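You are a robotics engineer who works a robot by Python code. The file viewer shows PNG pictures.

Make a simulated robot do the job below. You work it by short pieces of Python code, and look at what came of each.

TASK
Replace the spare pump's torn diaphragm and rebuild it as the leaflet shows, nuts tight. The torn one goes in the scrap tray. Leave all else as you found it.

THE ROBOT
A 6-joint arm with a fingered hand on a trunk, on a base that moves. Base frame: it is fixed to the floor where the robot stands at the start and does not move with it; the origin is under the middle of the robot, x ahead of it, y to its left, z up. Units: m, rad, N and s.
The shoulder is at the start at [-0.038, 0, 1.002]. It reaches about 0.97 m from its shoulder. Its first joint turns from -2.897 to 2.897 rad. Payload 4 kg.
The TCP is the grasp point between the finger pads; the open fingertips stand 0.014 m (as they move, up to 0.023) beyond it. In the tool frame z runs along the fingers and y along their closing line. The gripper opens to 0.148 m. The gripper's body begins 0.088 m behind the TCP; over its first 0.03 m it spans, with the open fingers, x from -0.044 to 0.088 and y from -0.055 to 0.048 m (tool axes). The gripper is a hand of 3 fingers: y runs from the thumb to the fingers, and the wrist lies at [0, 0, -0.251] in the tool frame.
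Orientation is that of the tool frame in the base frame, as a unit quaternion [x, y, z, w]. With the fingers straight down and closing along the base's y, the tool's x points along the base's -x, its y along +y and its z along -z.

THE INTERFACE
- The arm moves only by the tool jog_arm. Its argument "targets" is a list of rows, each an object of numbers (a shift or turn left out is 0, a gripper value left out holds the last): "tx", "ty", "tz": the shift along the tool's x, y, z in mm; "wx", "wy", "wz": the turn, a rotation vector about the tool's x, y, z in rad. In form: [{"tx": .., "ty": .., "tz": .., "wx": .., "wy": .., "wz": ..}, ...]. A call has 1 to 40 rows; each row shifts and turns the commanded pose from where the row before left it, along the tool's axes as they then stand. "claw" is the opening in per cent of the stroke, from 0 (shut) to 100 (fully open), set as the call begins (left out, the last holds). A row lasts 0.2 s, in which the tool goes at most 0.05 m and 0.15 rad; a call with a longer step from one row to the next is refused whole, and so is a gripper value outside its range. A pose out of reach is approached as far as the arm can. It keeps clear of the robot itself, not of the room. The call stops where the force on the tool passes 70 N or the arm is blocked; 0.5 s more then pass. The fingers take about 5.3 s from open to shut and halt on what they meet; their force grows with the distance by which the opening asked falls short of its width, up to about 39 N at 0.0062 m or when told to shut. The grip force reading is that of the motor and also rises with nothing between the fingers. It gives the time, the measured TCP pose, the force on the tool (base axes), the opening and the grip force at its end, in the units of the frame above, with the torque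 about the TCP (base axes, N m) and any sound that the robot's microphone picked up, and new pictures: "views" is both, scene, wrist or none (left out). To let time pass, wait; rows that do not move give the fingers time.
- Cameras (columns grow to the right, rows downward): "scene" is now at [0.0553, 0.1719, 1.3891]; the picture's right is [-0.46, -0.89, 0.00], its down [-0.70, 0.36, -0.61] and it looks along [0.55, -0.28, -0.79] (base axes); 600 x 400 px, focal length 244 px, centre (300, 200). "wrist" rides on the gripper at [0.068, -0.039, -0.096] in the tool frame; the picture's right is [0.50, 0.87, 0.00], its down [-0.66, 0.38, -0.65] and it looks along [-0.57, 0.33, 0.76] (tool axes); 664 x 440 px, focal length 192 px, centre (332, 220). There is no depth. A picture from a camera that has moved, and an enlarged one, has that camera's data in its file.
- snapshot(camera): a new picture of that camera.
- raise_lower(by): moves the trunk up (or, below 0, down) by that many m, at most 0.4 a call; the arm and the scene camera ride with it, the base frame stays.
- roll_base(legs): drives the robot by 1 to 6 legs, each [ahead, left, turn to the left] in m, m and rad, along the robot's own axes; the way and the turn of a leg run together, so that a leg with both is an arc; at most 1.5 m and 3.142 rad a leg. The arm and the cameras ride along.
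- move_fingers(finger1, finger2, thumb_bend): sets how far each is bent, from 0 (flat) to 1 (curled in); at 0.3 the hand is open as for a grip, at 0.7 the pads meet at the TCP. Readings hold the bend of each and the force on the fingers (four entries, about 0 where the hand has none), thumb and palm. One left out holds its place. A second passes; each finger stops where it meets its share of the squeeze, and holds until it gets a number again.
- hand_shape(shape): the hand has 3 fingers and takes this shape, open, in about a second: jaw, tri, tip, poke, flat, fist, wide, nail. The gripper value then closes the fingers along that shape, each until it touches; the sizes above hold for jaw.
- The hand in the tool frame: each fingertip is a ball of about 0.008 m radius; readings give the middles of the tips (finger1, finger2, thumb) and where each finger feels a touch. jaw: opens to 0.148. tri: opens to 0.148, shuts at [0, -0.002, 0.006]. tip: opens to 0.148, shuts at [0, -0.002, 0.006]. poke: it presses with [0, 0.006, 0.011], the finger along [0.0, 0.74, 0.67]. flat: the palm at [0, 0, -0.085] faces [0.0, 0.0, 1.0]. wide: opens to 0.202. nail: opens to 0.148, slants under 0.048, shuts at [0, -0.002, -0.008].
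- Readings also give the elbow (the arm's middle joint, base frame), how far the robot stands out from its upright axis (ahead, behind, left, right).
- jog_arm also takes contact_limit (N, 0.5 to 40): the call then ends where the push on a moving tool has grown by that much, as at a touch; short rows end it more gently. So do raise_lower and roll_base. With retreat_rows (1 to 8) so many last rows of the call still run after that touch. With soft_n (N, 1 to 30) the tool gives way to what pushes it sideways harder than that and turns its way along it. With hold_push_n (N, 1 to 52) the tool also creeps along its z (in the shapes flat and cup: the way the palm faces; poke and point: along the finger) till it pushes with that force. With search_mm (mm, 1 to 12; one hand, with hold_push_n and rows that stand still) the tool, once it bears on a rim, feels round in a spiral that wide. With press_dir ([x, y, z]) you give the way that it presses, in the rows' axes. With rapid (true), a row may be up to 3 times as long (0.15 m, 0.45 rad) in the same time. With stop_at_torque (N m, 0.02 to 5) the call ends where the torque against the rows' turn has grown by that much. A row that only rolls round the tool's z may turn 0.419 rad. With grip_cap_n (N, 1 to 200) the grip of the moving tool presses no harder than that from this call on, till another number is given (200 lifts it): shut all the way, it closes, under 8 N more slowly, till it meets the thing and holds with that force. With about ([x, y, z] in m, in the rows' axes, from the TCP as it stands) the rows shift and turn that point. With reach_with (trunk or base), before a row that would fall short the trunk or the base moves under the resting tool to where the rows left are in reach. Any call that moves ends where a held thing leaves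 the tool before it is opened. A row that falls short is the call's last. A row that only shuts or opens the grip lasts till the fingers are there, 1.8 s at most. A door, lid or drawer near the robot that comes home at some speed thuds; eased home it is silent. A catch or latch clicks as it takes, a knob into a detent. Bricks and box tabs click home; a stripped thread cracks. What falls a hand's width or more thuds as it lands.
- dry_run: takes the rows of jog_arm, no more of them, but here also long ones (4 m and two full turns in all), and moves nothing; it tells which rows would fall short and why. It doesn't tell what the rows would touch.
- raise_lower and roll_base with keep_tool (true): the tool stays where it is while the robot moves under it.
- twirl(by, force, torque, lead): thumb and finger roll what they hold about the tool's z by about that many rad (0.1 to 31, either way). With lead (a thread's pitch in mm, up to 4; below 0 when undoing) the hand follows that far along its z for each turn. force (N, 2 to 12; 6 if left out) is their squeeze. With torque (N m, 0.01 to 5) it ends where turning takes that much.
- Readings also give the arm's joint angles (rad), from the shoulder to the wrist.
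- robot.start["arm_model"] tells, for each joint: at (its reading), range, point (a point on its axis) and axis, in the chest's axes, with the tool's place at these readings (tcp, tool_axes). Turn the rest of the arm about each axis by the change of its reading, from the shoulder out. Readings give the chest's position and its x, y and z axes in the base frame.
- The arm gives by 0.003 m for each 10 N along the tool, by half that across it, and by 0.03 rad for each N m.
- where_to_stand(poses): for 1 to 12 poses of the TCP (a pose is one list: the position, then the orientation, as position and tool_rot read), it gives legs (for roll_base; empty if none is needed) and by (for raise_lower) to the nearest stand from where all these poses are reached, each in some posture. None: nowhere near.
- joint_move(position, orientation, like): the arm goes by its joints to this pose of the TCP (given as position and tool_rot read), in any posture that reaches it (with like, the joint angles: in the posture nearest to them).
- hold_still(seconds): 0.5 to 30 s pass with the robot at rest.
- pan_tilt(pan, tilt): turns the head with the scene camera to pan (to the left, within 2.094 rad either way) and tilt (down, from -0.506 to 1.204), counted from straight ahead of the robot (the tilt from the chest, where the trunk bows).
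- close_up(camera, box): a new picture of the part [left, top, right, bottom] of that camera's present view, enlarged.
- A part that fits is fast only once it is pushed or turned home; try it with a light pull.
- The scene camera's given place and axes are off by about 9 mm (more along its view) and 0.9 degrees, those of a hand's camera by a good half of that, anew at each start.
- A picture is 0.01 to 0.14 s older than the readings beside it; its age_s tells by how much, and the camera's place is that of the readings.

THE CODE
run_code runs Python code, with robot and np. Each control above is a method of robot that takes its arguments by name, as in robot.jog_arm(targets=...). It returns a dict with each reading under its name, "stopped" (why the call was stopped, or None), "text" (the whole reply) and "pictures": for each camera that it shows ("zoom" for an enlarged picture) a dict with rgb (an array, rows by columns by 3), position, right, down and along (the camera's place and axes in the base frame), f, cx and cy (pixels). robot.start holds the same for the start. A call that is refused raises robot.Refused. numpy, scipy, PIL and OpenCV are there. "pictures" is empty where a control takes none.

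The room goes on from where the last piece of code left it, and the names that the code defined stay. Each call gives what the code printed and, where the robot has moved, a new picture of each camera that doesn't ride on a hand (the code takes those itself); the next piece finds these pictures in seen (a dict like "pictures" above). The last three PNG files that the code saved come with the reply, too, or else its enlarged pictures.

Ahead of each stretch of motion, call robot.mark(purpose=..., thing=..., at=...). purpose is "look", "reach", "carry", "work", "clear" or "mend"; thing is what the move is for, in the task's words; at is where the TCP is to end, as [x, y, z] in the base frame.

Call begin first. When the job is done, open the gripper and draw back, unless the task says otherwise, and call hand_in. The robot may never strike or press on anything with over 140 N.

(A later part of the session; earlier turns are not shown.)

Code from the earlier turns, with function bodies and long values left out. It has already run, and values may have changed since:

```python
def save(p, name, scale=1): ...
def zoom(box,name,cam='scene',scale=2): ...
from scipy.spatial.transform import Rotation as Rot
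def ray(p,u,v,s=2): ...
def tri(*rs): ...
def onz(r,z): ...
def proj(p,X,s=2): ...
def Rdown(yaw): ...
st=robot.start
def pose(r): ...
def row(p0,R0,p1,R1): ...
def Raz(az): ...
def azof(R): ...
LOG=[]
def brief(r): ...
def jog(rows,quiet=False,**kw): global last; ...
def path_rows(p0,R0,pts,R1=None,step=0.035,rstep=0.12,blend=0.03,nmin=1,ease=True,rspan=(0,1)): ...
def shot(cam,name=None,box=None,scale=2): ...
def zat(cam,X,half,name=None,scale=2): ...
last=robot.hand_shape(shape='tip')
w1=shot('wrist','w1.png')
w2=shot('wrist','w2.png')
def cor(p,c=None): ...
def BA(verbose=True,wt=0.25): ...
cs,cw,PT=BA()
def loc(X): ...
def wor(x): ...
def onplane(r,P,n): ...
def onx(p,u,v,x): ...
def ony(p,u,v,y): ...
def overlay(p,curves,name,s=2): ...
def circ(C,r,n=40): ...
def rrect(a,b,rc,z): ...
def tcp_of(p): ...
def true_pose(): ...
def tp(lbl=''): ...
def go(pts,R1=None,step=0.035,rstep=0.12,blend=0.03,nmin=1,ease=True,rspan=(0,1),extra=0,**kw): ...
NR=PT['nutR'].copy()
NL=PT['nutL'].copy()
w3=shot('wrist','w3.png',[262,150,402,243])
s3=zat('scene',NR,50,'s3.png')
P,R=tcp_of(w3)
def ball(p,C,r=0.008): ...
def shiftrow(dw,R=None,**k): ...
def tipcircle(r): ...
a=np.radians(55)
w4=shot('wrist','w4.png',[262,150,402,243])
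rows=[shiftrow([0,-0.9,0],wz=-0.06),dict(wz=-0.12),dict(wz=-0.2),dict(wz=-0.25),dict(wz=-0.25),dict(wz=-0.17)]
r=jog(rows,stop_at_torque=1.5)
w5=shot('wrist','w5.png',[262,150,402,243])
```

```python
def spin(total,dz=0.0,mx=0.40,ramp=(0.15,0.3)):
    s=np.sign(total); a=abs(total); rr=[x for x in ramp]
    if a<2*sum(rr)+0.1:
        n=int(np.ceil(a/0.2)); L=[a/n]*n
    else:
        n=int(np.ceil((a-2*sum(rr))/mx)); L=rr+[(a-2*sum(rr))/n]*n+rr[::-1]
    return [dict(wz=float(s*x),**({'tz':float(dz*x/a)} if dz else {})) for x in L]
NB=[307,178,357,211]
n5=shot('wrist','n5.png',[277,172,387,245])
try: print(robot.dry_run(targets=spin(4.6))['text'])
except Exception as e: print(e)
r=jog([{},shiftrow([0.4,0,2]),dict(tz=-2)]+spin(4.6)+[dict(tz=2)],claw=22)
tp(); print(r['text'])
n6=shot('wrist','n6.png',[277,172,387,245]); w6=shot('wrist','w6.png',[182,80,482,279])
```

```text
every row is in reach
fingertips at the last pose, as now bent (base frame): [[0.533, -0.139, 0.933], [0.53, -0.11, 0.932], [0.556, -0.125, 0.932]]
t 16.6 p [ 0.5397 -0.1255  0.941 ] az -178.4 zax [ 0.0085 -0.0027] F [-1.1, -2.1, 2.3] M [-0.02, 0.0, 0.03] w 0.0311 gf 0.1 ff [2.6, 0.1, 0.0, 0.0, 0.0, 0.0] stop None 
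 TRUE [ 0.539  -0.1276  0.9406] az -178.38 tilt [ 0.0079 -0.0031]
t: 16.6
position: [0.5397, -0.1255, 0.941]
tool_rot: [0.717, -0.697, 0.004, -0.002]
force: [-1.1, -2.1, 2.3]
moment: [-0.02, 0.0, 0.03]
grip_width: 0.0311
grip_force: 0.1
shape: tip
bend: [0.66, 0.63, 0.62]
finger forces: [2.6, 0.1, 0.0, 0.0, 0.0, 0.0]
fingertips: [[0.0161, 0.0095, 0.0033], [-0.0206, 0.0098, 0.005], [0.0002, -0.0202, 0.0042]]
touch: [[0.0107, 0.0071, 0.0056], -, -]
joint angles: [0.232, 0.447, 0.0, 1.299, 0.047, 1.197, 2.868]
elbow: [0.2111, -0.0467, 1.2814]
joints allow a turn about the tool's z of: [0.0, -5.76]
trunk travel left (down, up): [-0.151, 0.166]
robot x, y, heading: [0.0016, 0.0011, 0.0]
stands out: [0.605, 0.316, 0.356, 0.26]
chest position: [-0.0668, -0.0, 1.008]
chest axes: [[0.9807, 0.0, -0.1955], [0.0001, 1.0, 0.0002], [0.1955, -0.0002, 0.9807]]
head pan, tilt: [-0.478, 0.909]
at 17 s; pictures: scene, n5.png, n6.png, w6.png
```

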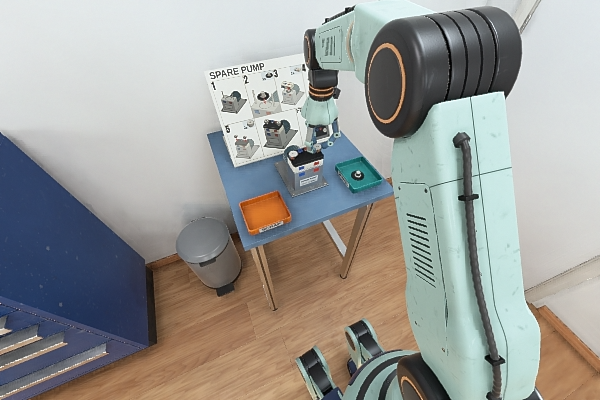

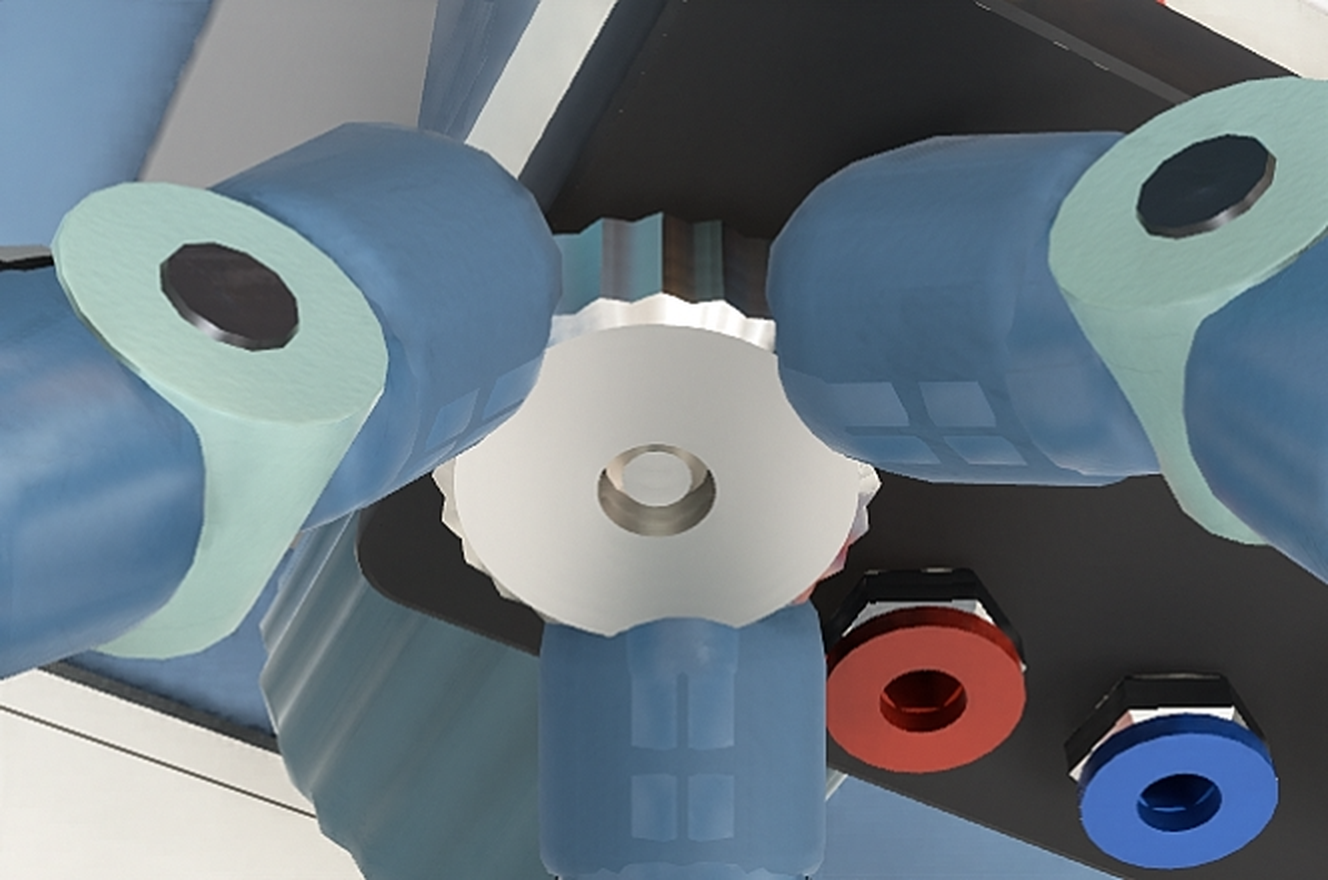

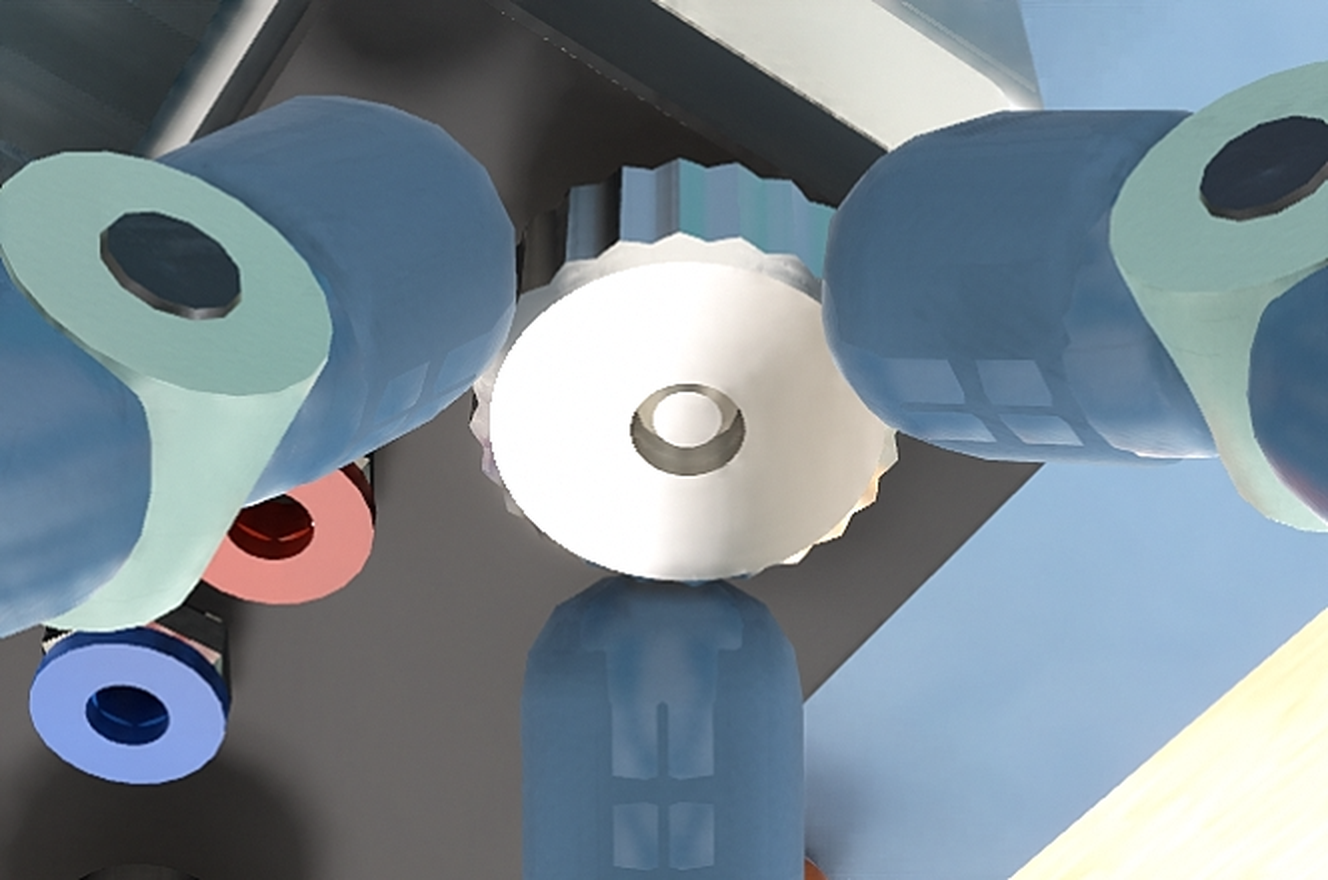

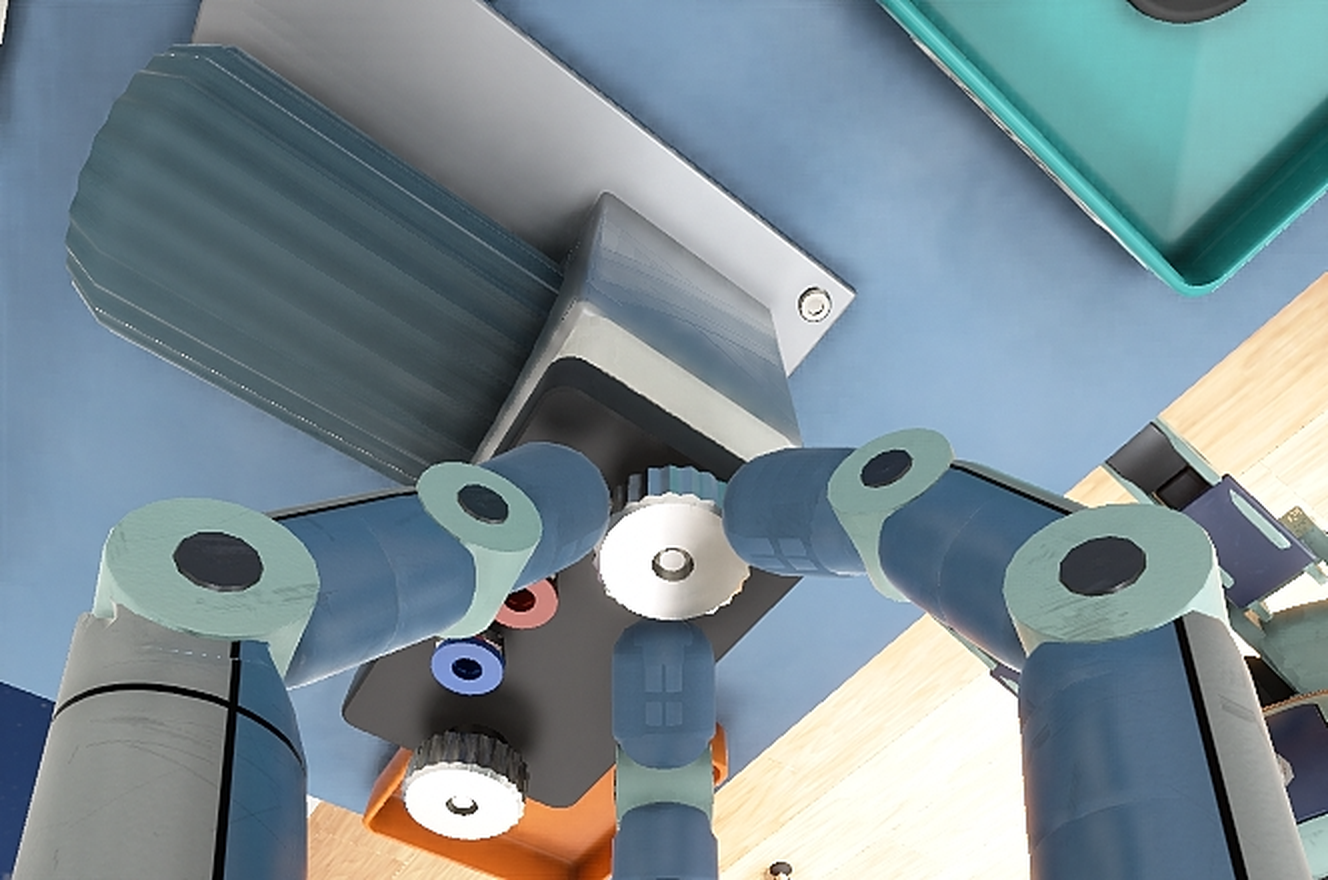

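```python
AM=st['arm_model']
def FK(r):
    q=np.array(r['joint angles'])-np.array(AM['at']); R=Rot.identity(); t=np.zeros(3)
    for qi,p,a in zip(q,AM['point'],AM['axis']):
        a=np.array(a); p=np.array(p)
        if np.linalg.norm(a)<0.5: continue
        Ri=Rot.from_rotvec(a/np.linalg.norm(a)*qi); t=t+R.apply(p-Ri.apply(p)); R=R*Ri
    C=np.array(r['chest axes']).T; P=np.array(r['chest position'])+C@(t+R.apply(AM['tcp']))
    return P,Rot.from_matrix(C@R.as_matrix()@np.array(AM['tool_axes']).T)
for r_,w_ in zip(LOG,(w1,w2,w3,w4,w5,w6)):
    P,R=FK(r_); print(r_['t'],'read',np.array(r_['position']),'fk',P,'cam',tcp_of(w_)[0],R.apply([0,0,1])[:2])
```

```text
3.4 read [ 0.419  -0.1899  1.0117] fk [ 0.4193 -0.1922  1.0129] cam [ 0.4202 -0.1908  1.0118] [-0.0047  0.0014]
4.8 read [ 0.505  -0.1347  0.9861] fk [ 0.5045 -0.1349  0.9869] cam [ 0.5049 -0.1346  0.9858] [-0.      0.0037]
7.8 read [ 0.5408 -0.1223  0.9375] fk [ 0.5402 -0.1221  0.9363] cam [ 0.5405 -0.1227  0.9373] [0.0057 0.0021]
9.8 read [ 0.5392 -0.1232  0.9365] fk [ 0.5387 -0.1235  0.9364] cam [ 0.5392 -0.1235  0.9342] [0.0066 0.0011]
11.4 read [ 0.5374 -0.1249  0.936 ] fk [ 0.5373 -0.1241  0.936 ] cam [ 0.5352 -0.1253  0.9353] [0.0052 0.0013]
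16.6 read [ 0.5397 -0.1255  0.941 ] fk [ 0.5409 -0.1256  0.9407] cam [ 0.539  -0.1276  0.9406] [ 0.0069 -0.0026]
at 17 s; pictures: none, as the robot has not moved
```

```python
def true_pose():
    P1,R1=tcp_of(shot('wrist')); P2,R2=pose(last); P3,R3=FK(last)
    return (P1+P2+P3)/3, Rot.concatenate([R1,R2,R3]).mean()
NZ=[277,172,387,245]
r=jog([shiftrow([-0.3,0.5,-1]),shiftrow([-0.2,0.3,-1.8])],claw=26); tp(); print(r['fingertips'])
r=jog([{},{}],claw=0,grip_cap_n=14); tp(); print(r['fingertips'],r.get('touch'))
n7=shot('wrist','n7.png',NZ)
```

```text
t 18.0 p [ 0.5402 -0.1252  0.937 ] az -178.4 zax [ 0.0071 -0.0013] F [-0.1, -0.3, -0.5] M [0.01, 0.0, 0.0] w 0.0378 gf 0.0 ff [0.1, 0.0, 0.1, 0.1, 0.1, 0.1] stop None 
 TRUE [ 0.5398 -0.1259  0.9362] az -178.31 tilt [ 0.0064 -0.0016]
[[0.0243, 0.0142, 0.006], [-0.0228, 0.0128, 0.0061], [0.0, -0.0273, 0.0056]]
t 19.4 p [ 0.5394 -0.1249  0.9354] az -178.4 zax [0.0057 0.0001] F [0.3, 0.2, -0.2] M [-0.03, 0.01, -0.07] w 0.021 gf 10.3 ff [8.8, 8.2, 0.0, 0.0, 8.9, 0.0] stop None 
 TRUE [ 0.5398 -0.1258  0.9355] az -178.36 tilt [ 0.0065 -0.0013]
[[0.016, 0.0098, 0.0061], [-0.016, 0.0082, 0.0053], [0.0004, -0.0171, 0.0059]] [[0.0107, 0.0068, 0.0066], [-0.0112, 0.0077, 0.0051], [-0.0001, -0.0125, 0.0054]]
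at 19 s; pictures: scene, n7.png
```

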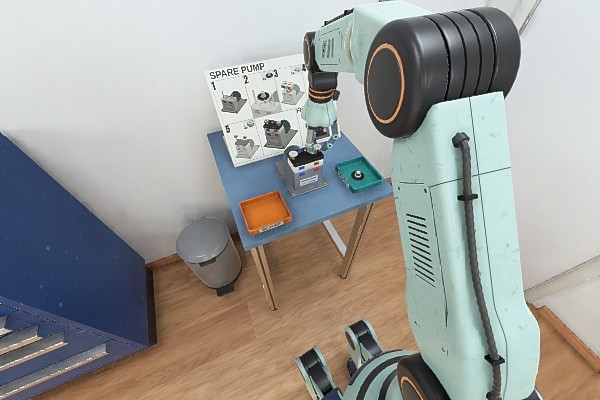

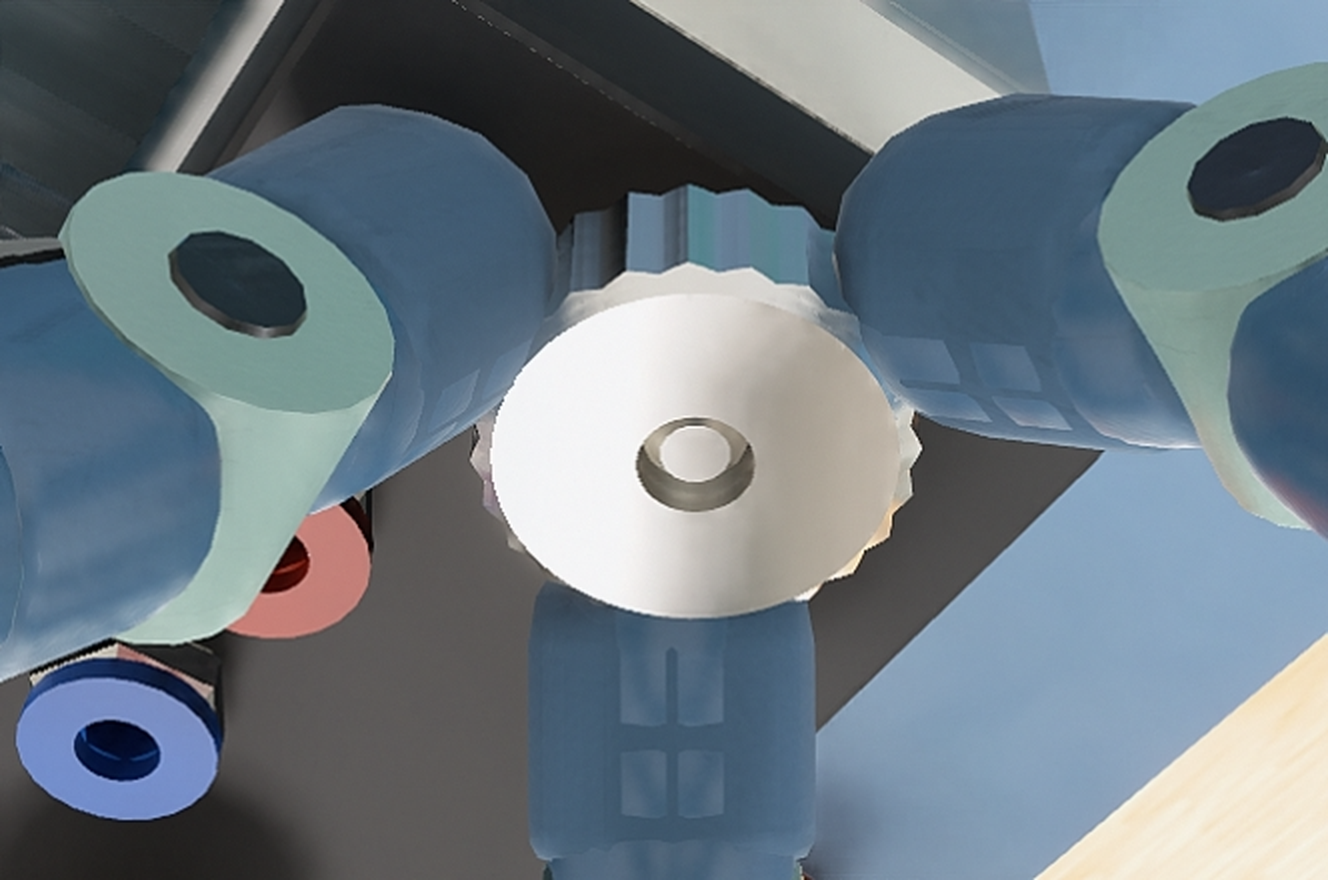

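```python
rows=spin(-5.6,dz=-1.6); rows[0]['tz']-=0.6
r=jog(rows,stop_at_torque=0.35); tp(); print(r['fingertips'],r.get('touch'),r['joint angles'])
n8=shot('wrist','n8.png',NZ); s8=zat('scene',NR,50,'s8.png')
```

```text
t 23.0 p [ 0.5385 -0.1256  0.9359] az 142.6 zax [0.0063 0.0009] F [2.1, -1.9, -1.8] M [-0.05, 0.0, 0.0] w 0.0202 gf 14.3 ff [11.7, 12.2, 0.0, 0.0, 12.8, 0.0] stop None 
 TRUE [ 0.5392 -0.1258  0.9362] az 142.52 tilt [ 0.0059 -0.0003]
[[0.015, 0.0089, 0.0058], [-0.0142, 0.0084, 0.005], [0.0004, -0.0171, 0.0059]] [[0.0125, 0.0056, 0.0066], [-0.0102, 0.0071, 0.0054], [-0.001, -0.0118, 0.0057]] [0.232, 0.447, 0.0, 1.309, 0.049, 1.187, -2.733]
at 23 s; pictures: scene, n8.png, s8.png
```

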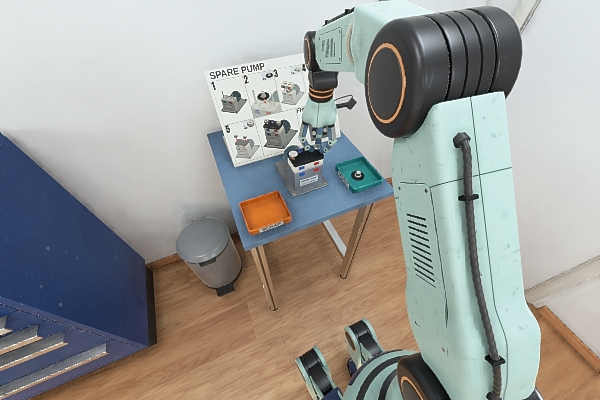

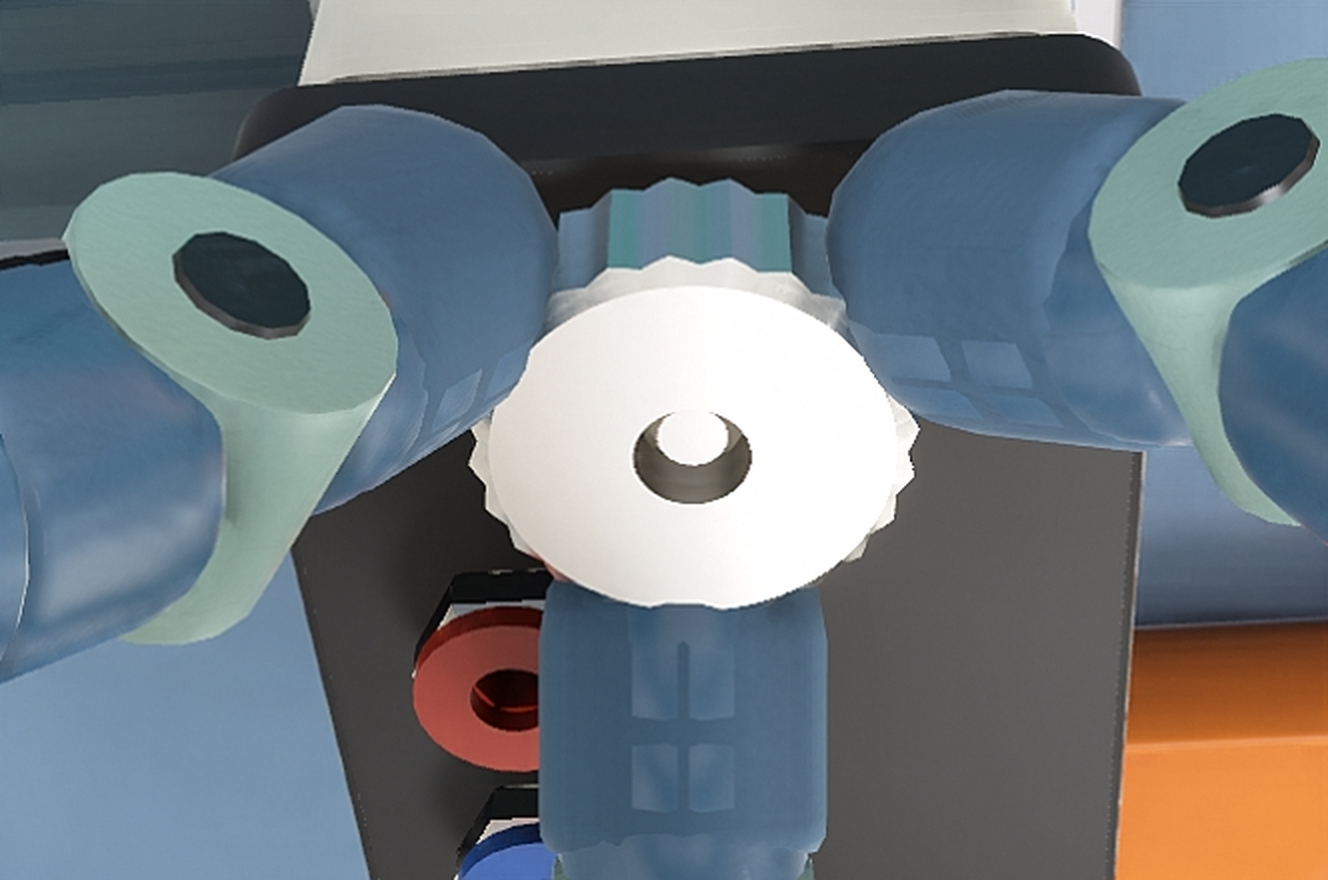

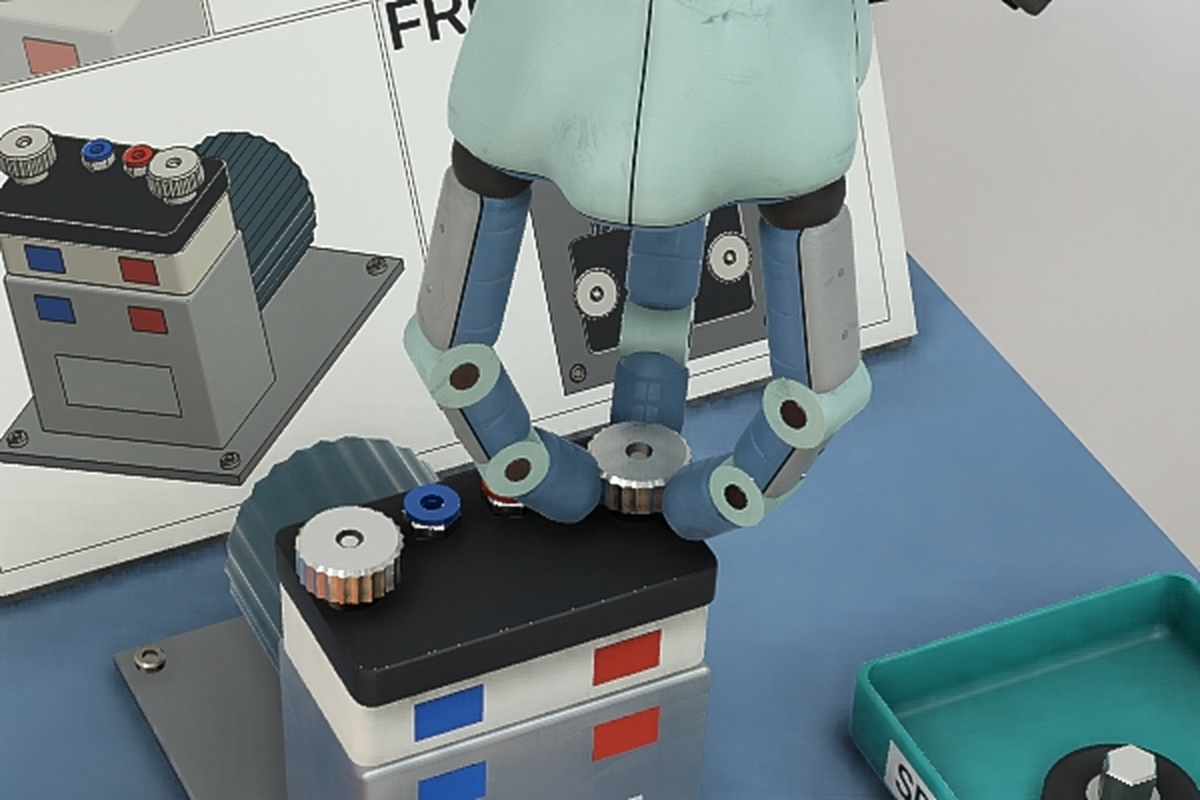

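```python
def nut_top(N,z0):
    # height of the nut's top from the dark bore in the scene picture
    p=zat('scene',[N[0],N[1],z0],50); return p
def unscrew_cycle(N,ztop,pitch=1.0,ang=5.6,pull=2.0):
    P,R=true_pose()
    zg=ztop+0.002; zr=max(zg+0.001,0.9415)
    Fz=last.get('mean force',last['force'])[2]
    zc=P[2]-Fz*0.0003
    up=max(zr-zc,0)*1000
    rows=[{}]+spin(ang); rows[1]['tz']=-up
    dn=(max(zr,zc)-zg)*1000; rows[-1]['tz']=dn*0.7; rows[-2]['tz']=dn*0.3
    r=jog(rows,quiet=True,claw=26); P,R=true_pose()
    e=(np.array([N[0],N[1],zg])-P)*1000
    print(' open: err',np.round(e,1),'ff',r['finger forces'],r['stopped'])
    e=np.where(abs(e)>0.7,e*0.7,0)
    r=jog(([shiftrow(e)] if e.any() else [])+[{}],quiet=True,claw=0,grip_cap_n=14)
    r=jog(spin(-ang,dz=-(pitch*ang/2/np.pi+pull))+[{},{}],quiet=True,stop_at_torque=0.4); P,R=true_pose()
    print(' turned: t',r['t'],P,'az %.0f'%azof(R),'F',r.get('mean force'),r['force'],'w',r['grip_width'],'ff',r['finger forces'],'tipz',[t[2] for t in r['fingertips']],r['stopped'],r.get('sound'))
    return r
ztop=0.936
for k in range(2):
    r=unscrew_cycle(NR,ztop); ztop+=0.00089
    if r['stopped'] or r['mean force'][2]>-1.5: break
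n9=shot('wrist','n9.png',NZ); s9=zat('scene',NR,50,'s9.png')
```

```text
open: err [ 0.4  0.7 -0.7] ff [0.0, 0.0, 0.1, 0.0, 0.0, 0.0] None
 turned: t 32.8 [ 0.5392 -0.1262  0.9403] az 143 F [-1.99, -2.6, -4.17] [-1.8, -2.0, -4.0] w 0.0194 ff [14.3, 9.8, 0.0, 0.0, 11.5, 0.1] tipz [0.0058, 0.0046, 0.0062] None None
 open: err [ 0.5 -0.1 -0.7] ff [0.0, 0.1, 0.0, 0.0, 0.0, 0.0] None
 turned: t 43.0 [ 0.5401 -0.1257  0.9406] az 142 F [0.15, 0.31, -3.07] [-0.2, -0.3, -3.2] w 0.0187 ff [13.2, 11.2, 0.0, 0.0, 12.9, 0.0] tipz [0.0062, 0.0049, 0.0055] None None
at 43 s; pictures: scene, n9.png, s9.png
```

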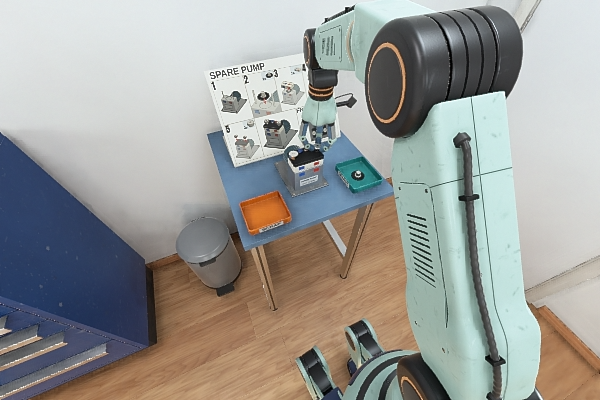

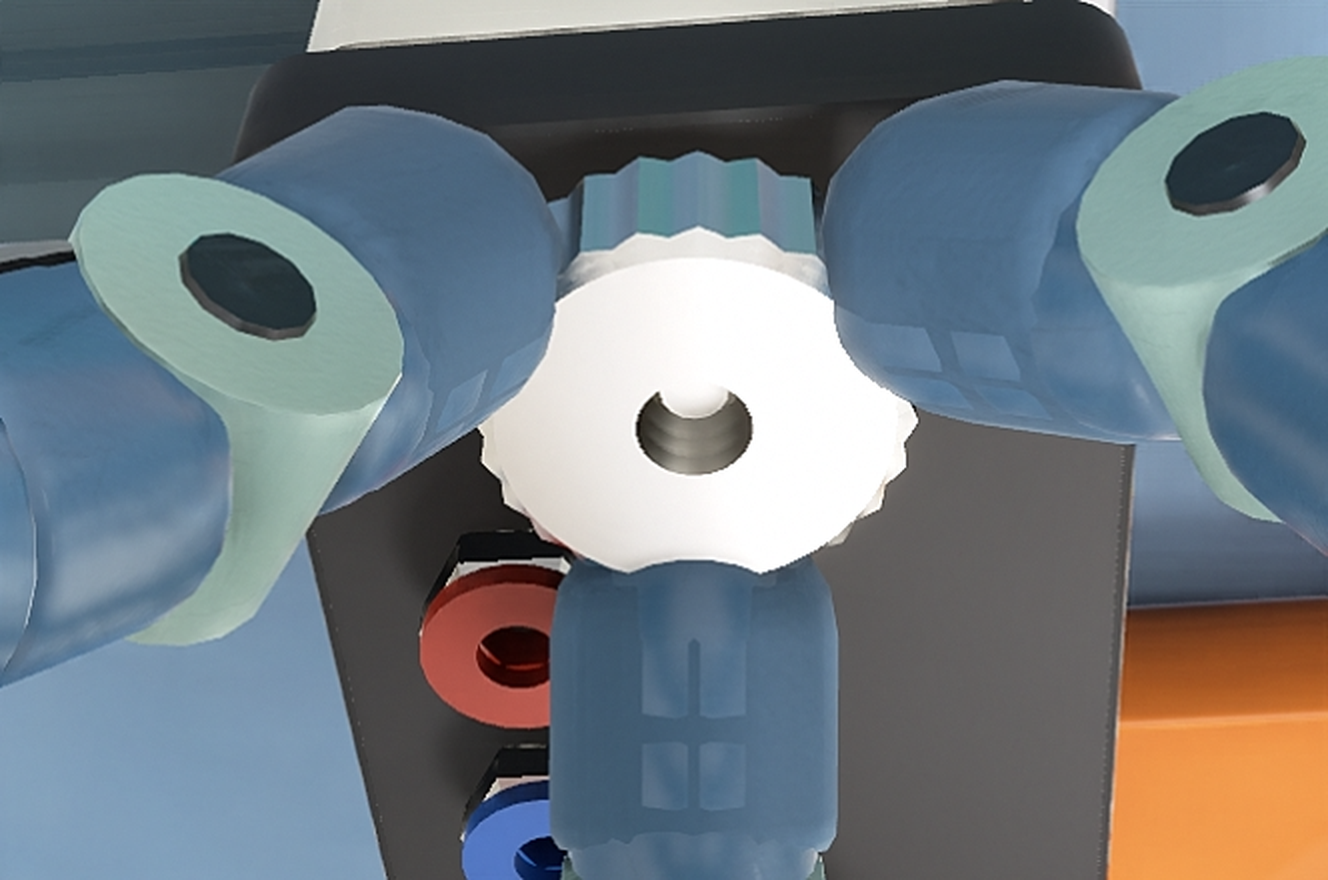

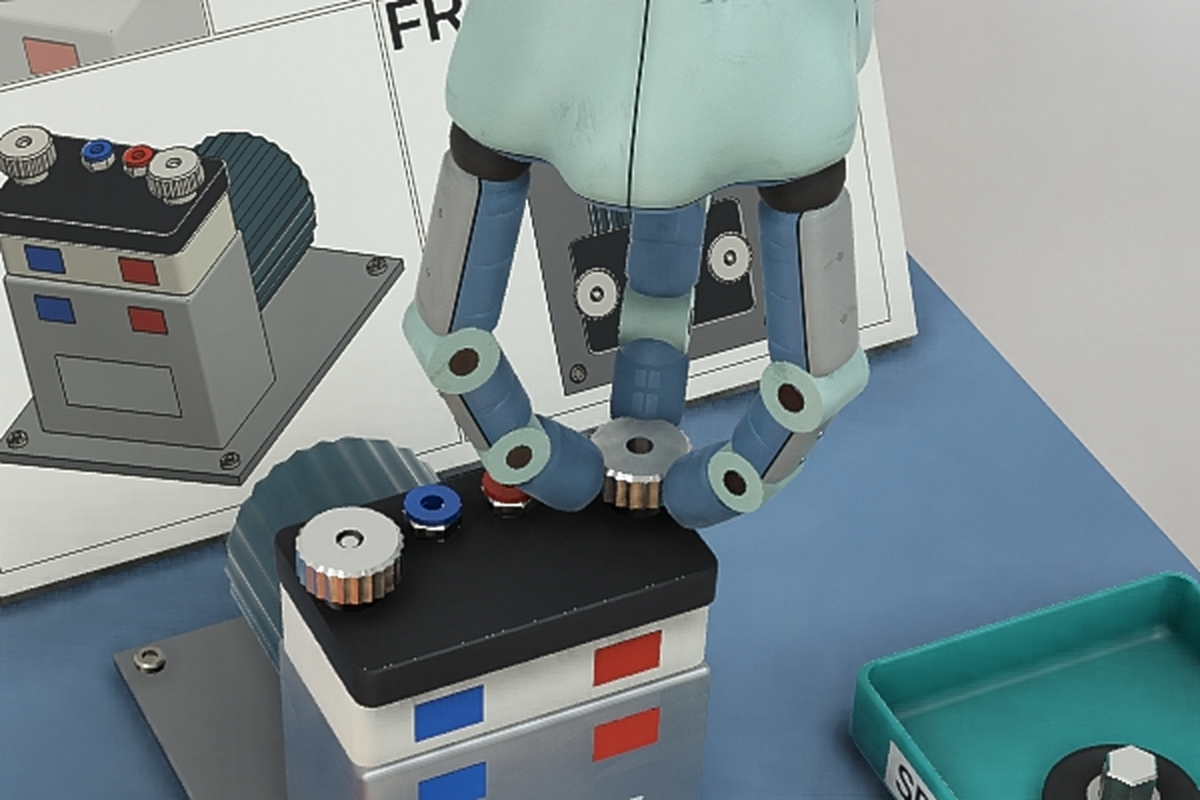

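```python
for k in range(3):
    r=unscrew_cycle(NR,ztop-0.0015); ztop+=0.00089
    if r['stopped'] or r['mean force'][2]>-1.5: break
print(k,ztop)
n9=shot('wrist','n9.png',NZ); s9=zat('scene',NR,50,'s9.png')
```

```text
open: err [ 0.6 -0.3  1.4] ff [0.1, 0.0, 0.0, 0.0, 0.0, 0.1] None
 turned: t 53.1 [ 0.5392 -0.125   0.9389] az 142 F [0.44, -2.61, -6.21] [1.3, -2.8, -6.1] w 0.0208 ff [11.5, 9.7, 0.1, 0.0, 12.9, 0.0] tipz [0.0047, 0.0051, 0.0063] None None
 open: err [ 1.5  1.1 -2. ] ff [0.1, 0.0, 0.0, 0.0, 0.0, 0.0] None
 turned: t 63.1 [ 0.5399 -0.125   0.9427] az 142 F [1.14, -1.21, -0.68] [1.9, -1.7, -0.2] w 0.0208 ff [9.7, 9.0, 0.0, 0.0, 9.3, 0.0] tipz [0.0057, 0.0056, 0.0056] None None
1 0.9395599999999998
at 63 s; pictures: scene, n9.png, s9.png
```

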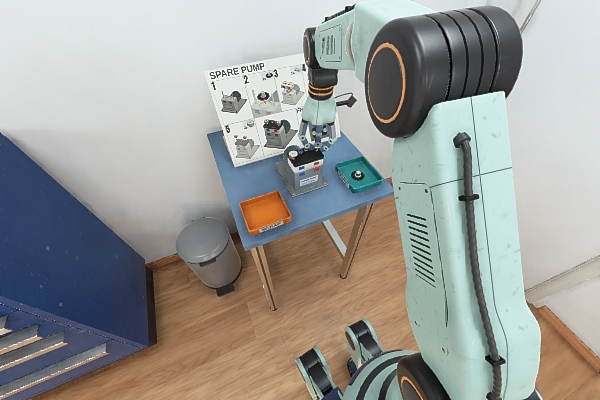

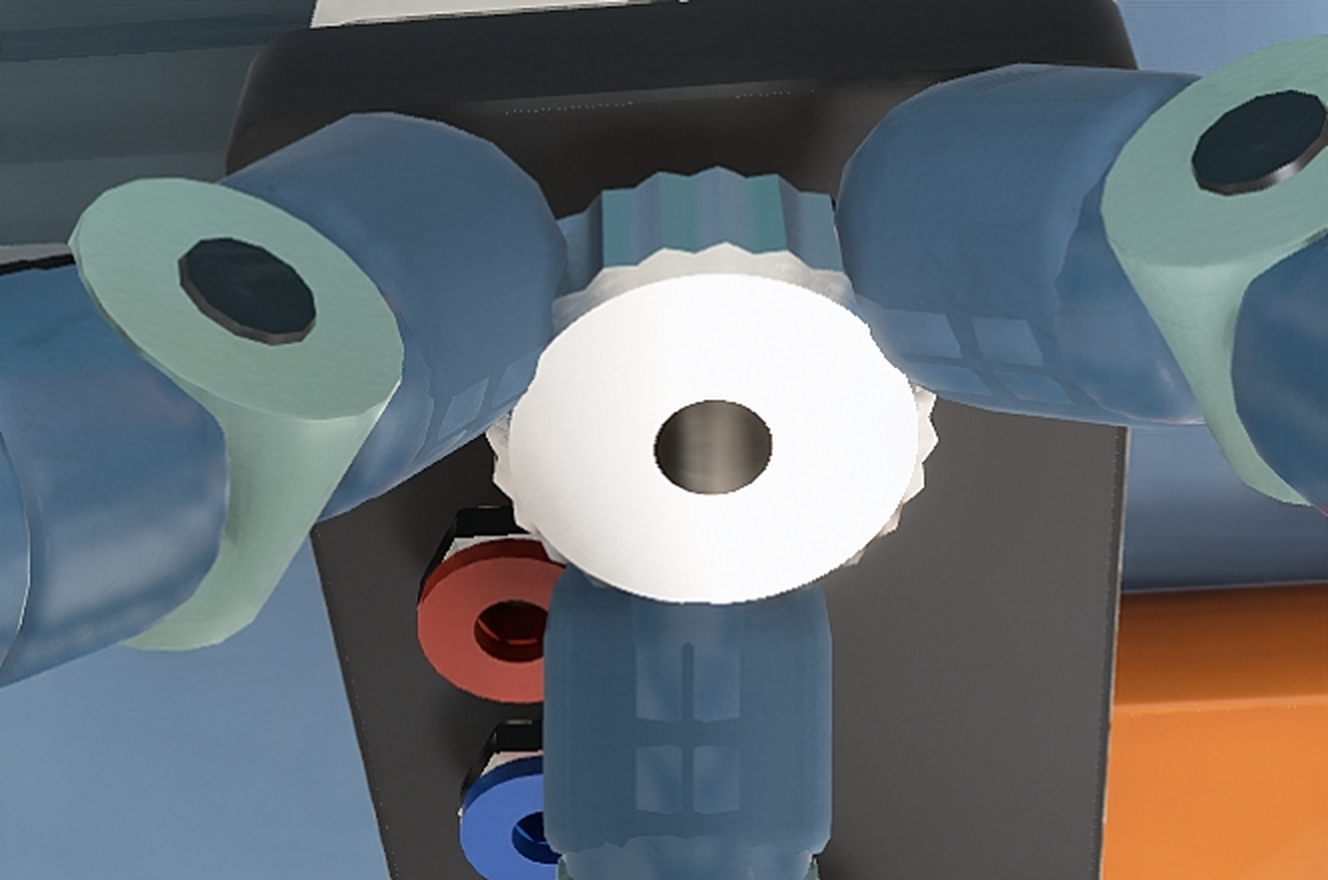

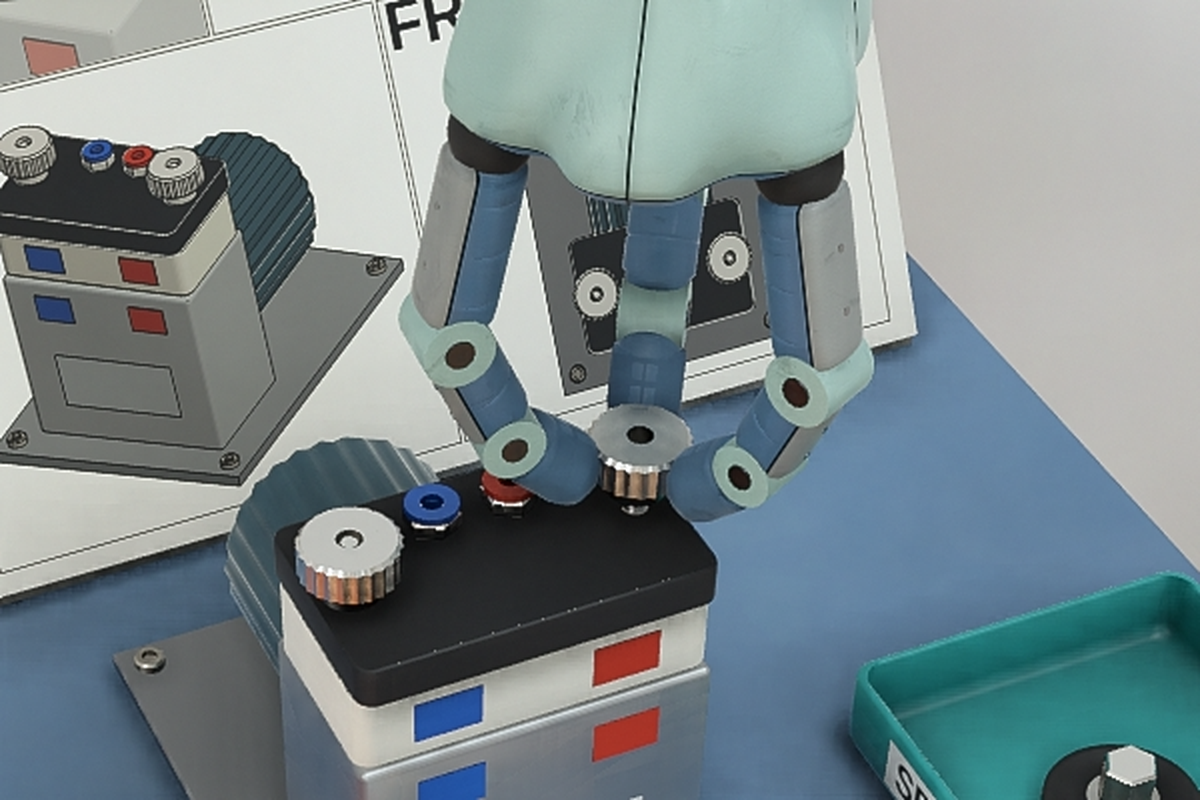

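```python
PR=np.array([0.605,-0.212]); PL=np.array([0.598,-0.282])
robot.mark(purpose='carry',thing='right nut',at=[PR[0],PR[1],0.817])
r=jog([shiftrow([0,0,5]),shiftrow([0,0,5]),shiftrow([0,0,6])],contact_limit=6)
if not r['stopped']:
    P,R=tp()
    r=go([[P[0],P[1],P[2]+0.012],[PR[0],PR[1],0.955],[PR[0],PR[1],0.826]],Raz(142),blend=0.05); tp()
n9=shot('wrist','n9.png',NZ); s9=zat('scene',pose(last)[0],50,'s9.png')
```

```text
t 64.2 p [ 0.5388 -0.1243  0.9583] az 142.3 zax [0.0054 0.0026] F [-0.1, -1.1, -0.1] M [-0.01, 0.03, -0.03] w 0.0209 gf 9.5 ff [10.2, 9.3, 0.0, 0.0, 7.5, 0.0] stop None 
 TRUE [ 0.5383 -0.1246  0.9586] az 142.37 tilt [0.0037 0.0021]
t 66.7 p [ 0.6077 -0.2131  0.8267] az 142.0 zax [-0.0018 -0.0053] F [-0.3, 0.2, 0.3] M [0.02, 0.0, 0.0] w 0.0216 gf 10.0 ff [10.1, 9.7, 0.0, 0.0, 7.1, 0.0] stop None 
 TRUE [ 0.6072 -0.2137  0.8263] az 141.92 tilt [-0.0027 -0.005 ]
at 67 s; pictures: scene, n9.png, s9.png
```

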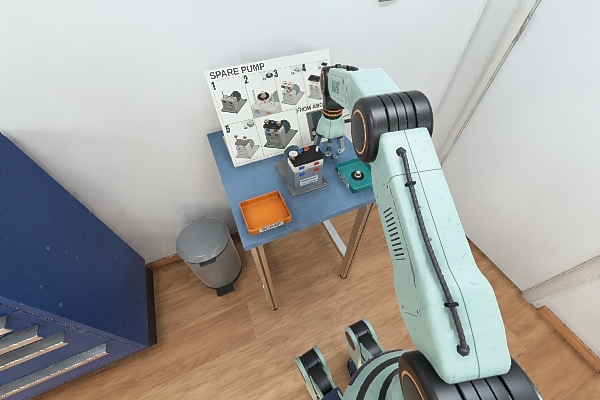

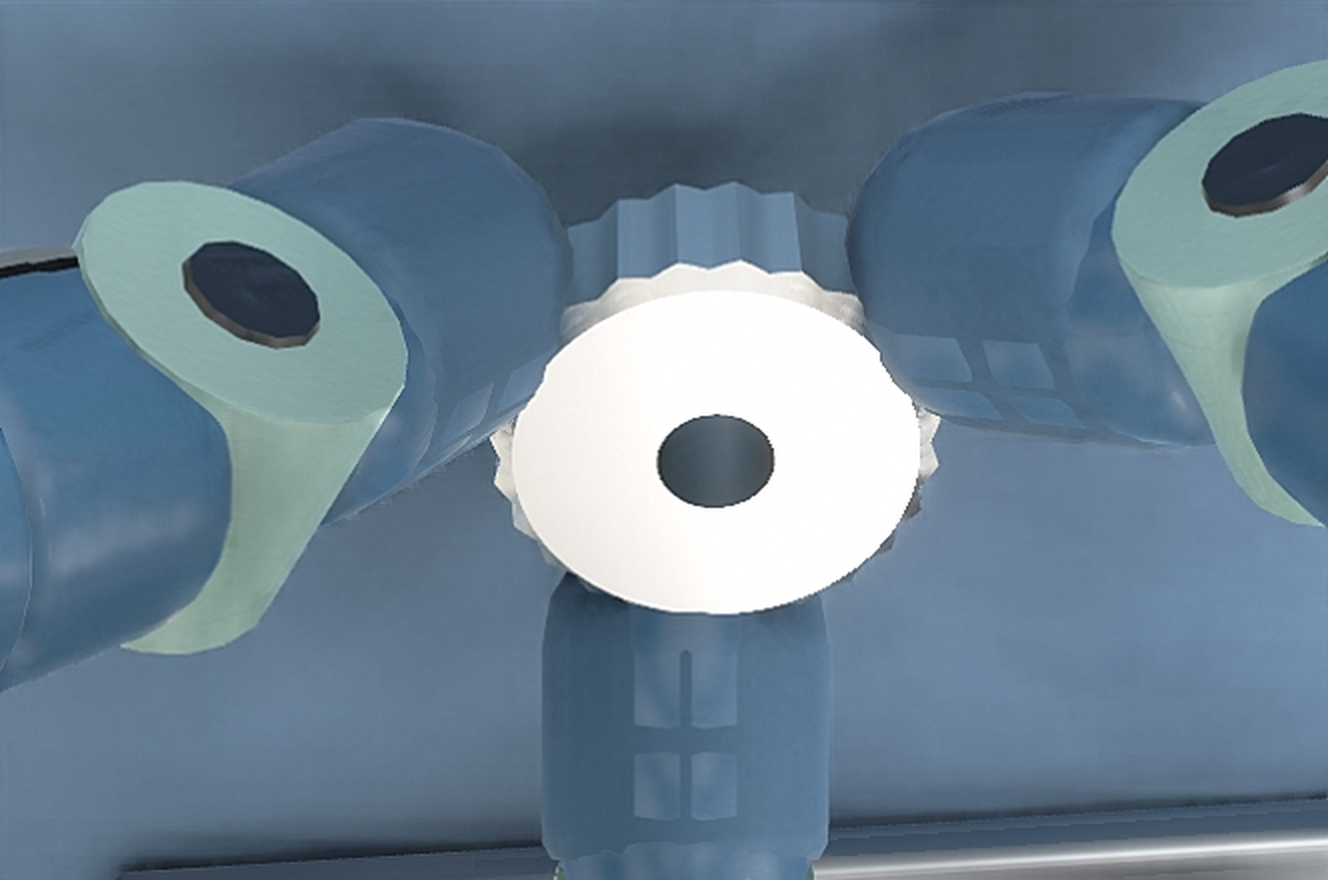

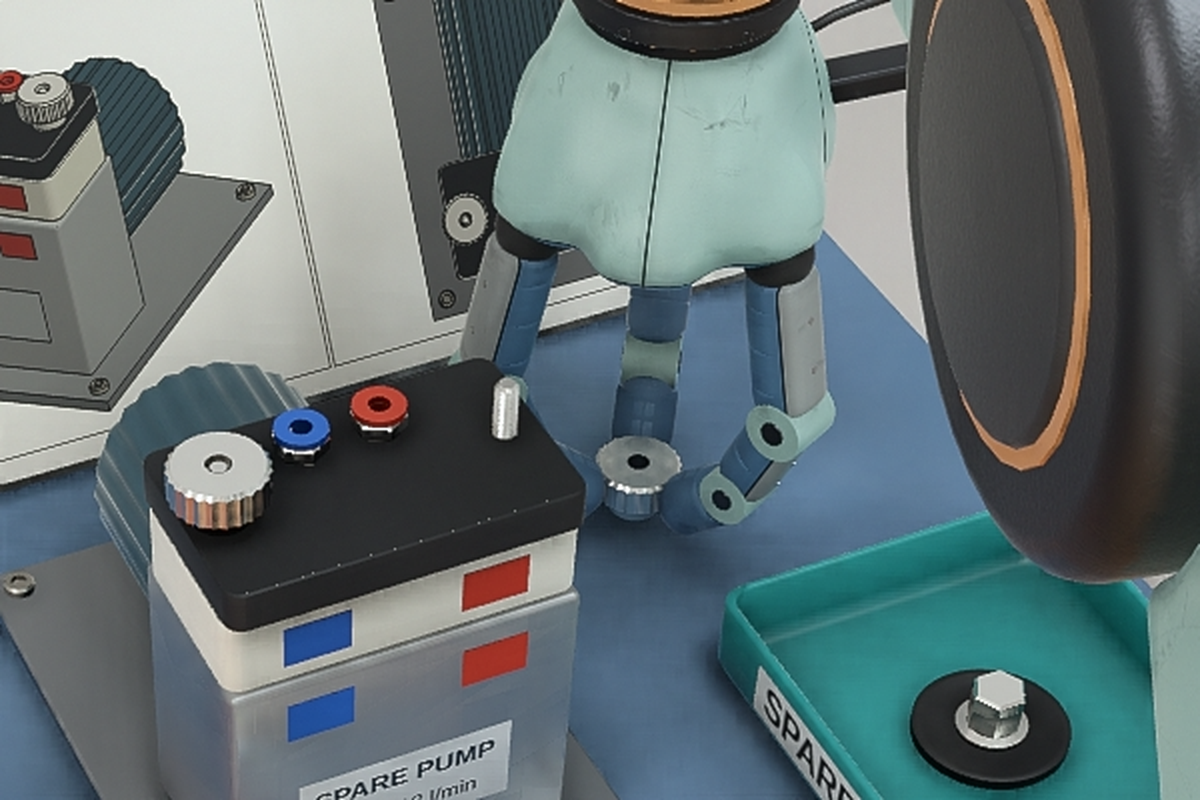

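```python
r=jog([dict(tz=3)]*2+[dict(tz=1.2)]*7,contact_limit=2.5); P,R=tp()
if r['stopped']:
    PRset=P.copy()
    robot.mark(purpose='clear',thing='right nut',at=[float(P[0]),float(P[1]),0.96])
    r=jog([{}],claw=27); tp()
n10=shot('wrist','n10.png',NZ); s10=zat('scene',pose(last)[0],50,'s10.png')
```

```text
t 68.8 p [ 0.6066 -0.2117  0.817 ] az 142.0 zax [-0.0018 -0.0053] F [1.1, 0.2, 1.6] M [0.04, -0.01, -0.02] w 0.0208 gf 11.3 ff [11.2, 10.4, 0.0, 0.0, 8.6, 0.1] stop stopped in row 8: the force on the tool changed by as much as was asked; the commanded pose now lies on the row's line, as far along as the tool got 
 TRUE [ 0.6058 -0.2121  0.8168] az 141.85 tilt [-0.0027 -0.0046]
t 69.8 p [ 0.6065 -0.2117  0.8166] az 142.0 zax [-0.0018 -0.0053] F [0.0, -0.4, 0.7] M [0.02, 0.01, 0.02] w 0.0414 gf 0.0 ff [0.1, 0.0, 0.1, 0.1, 0.0, 0.1] stop None 
 TRUE [ 0.6057 -0.2121  0.8165] az 141.85 tilt [-0.0028 -0.0046]
at 70 s; pictures: scene, n10.png, s10.png
```

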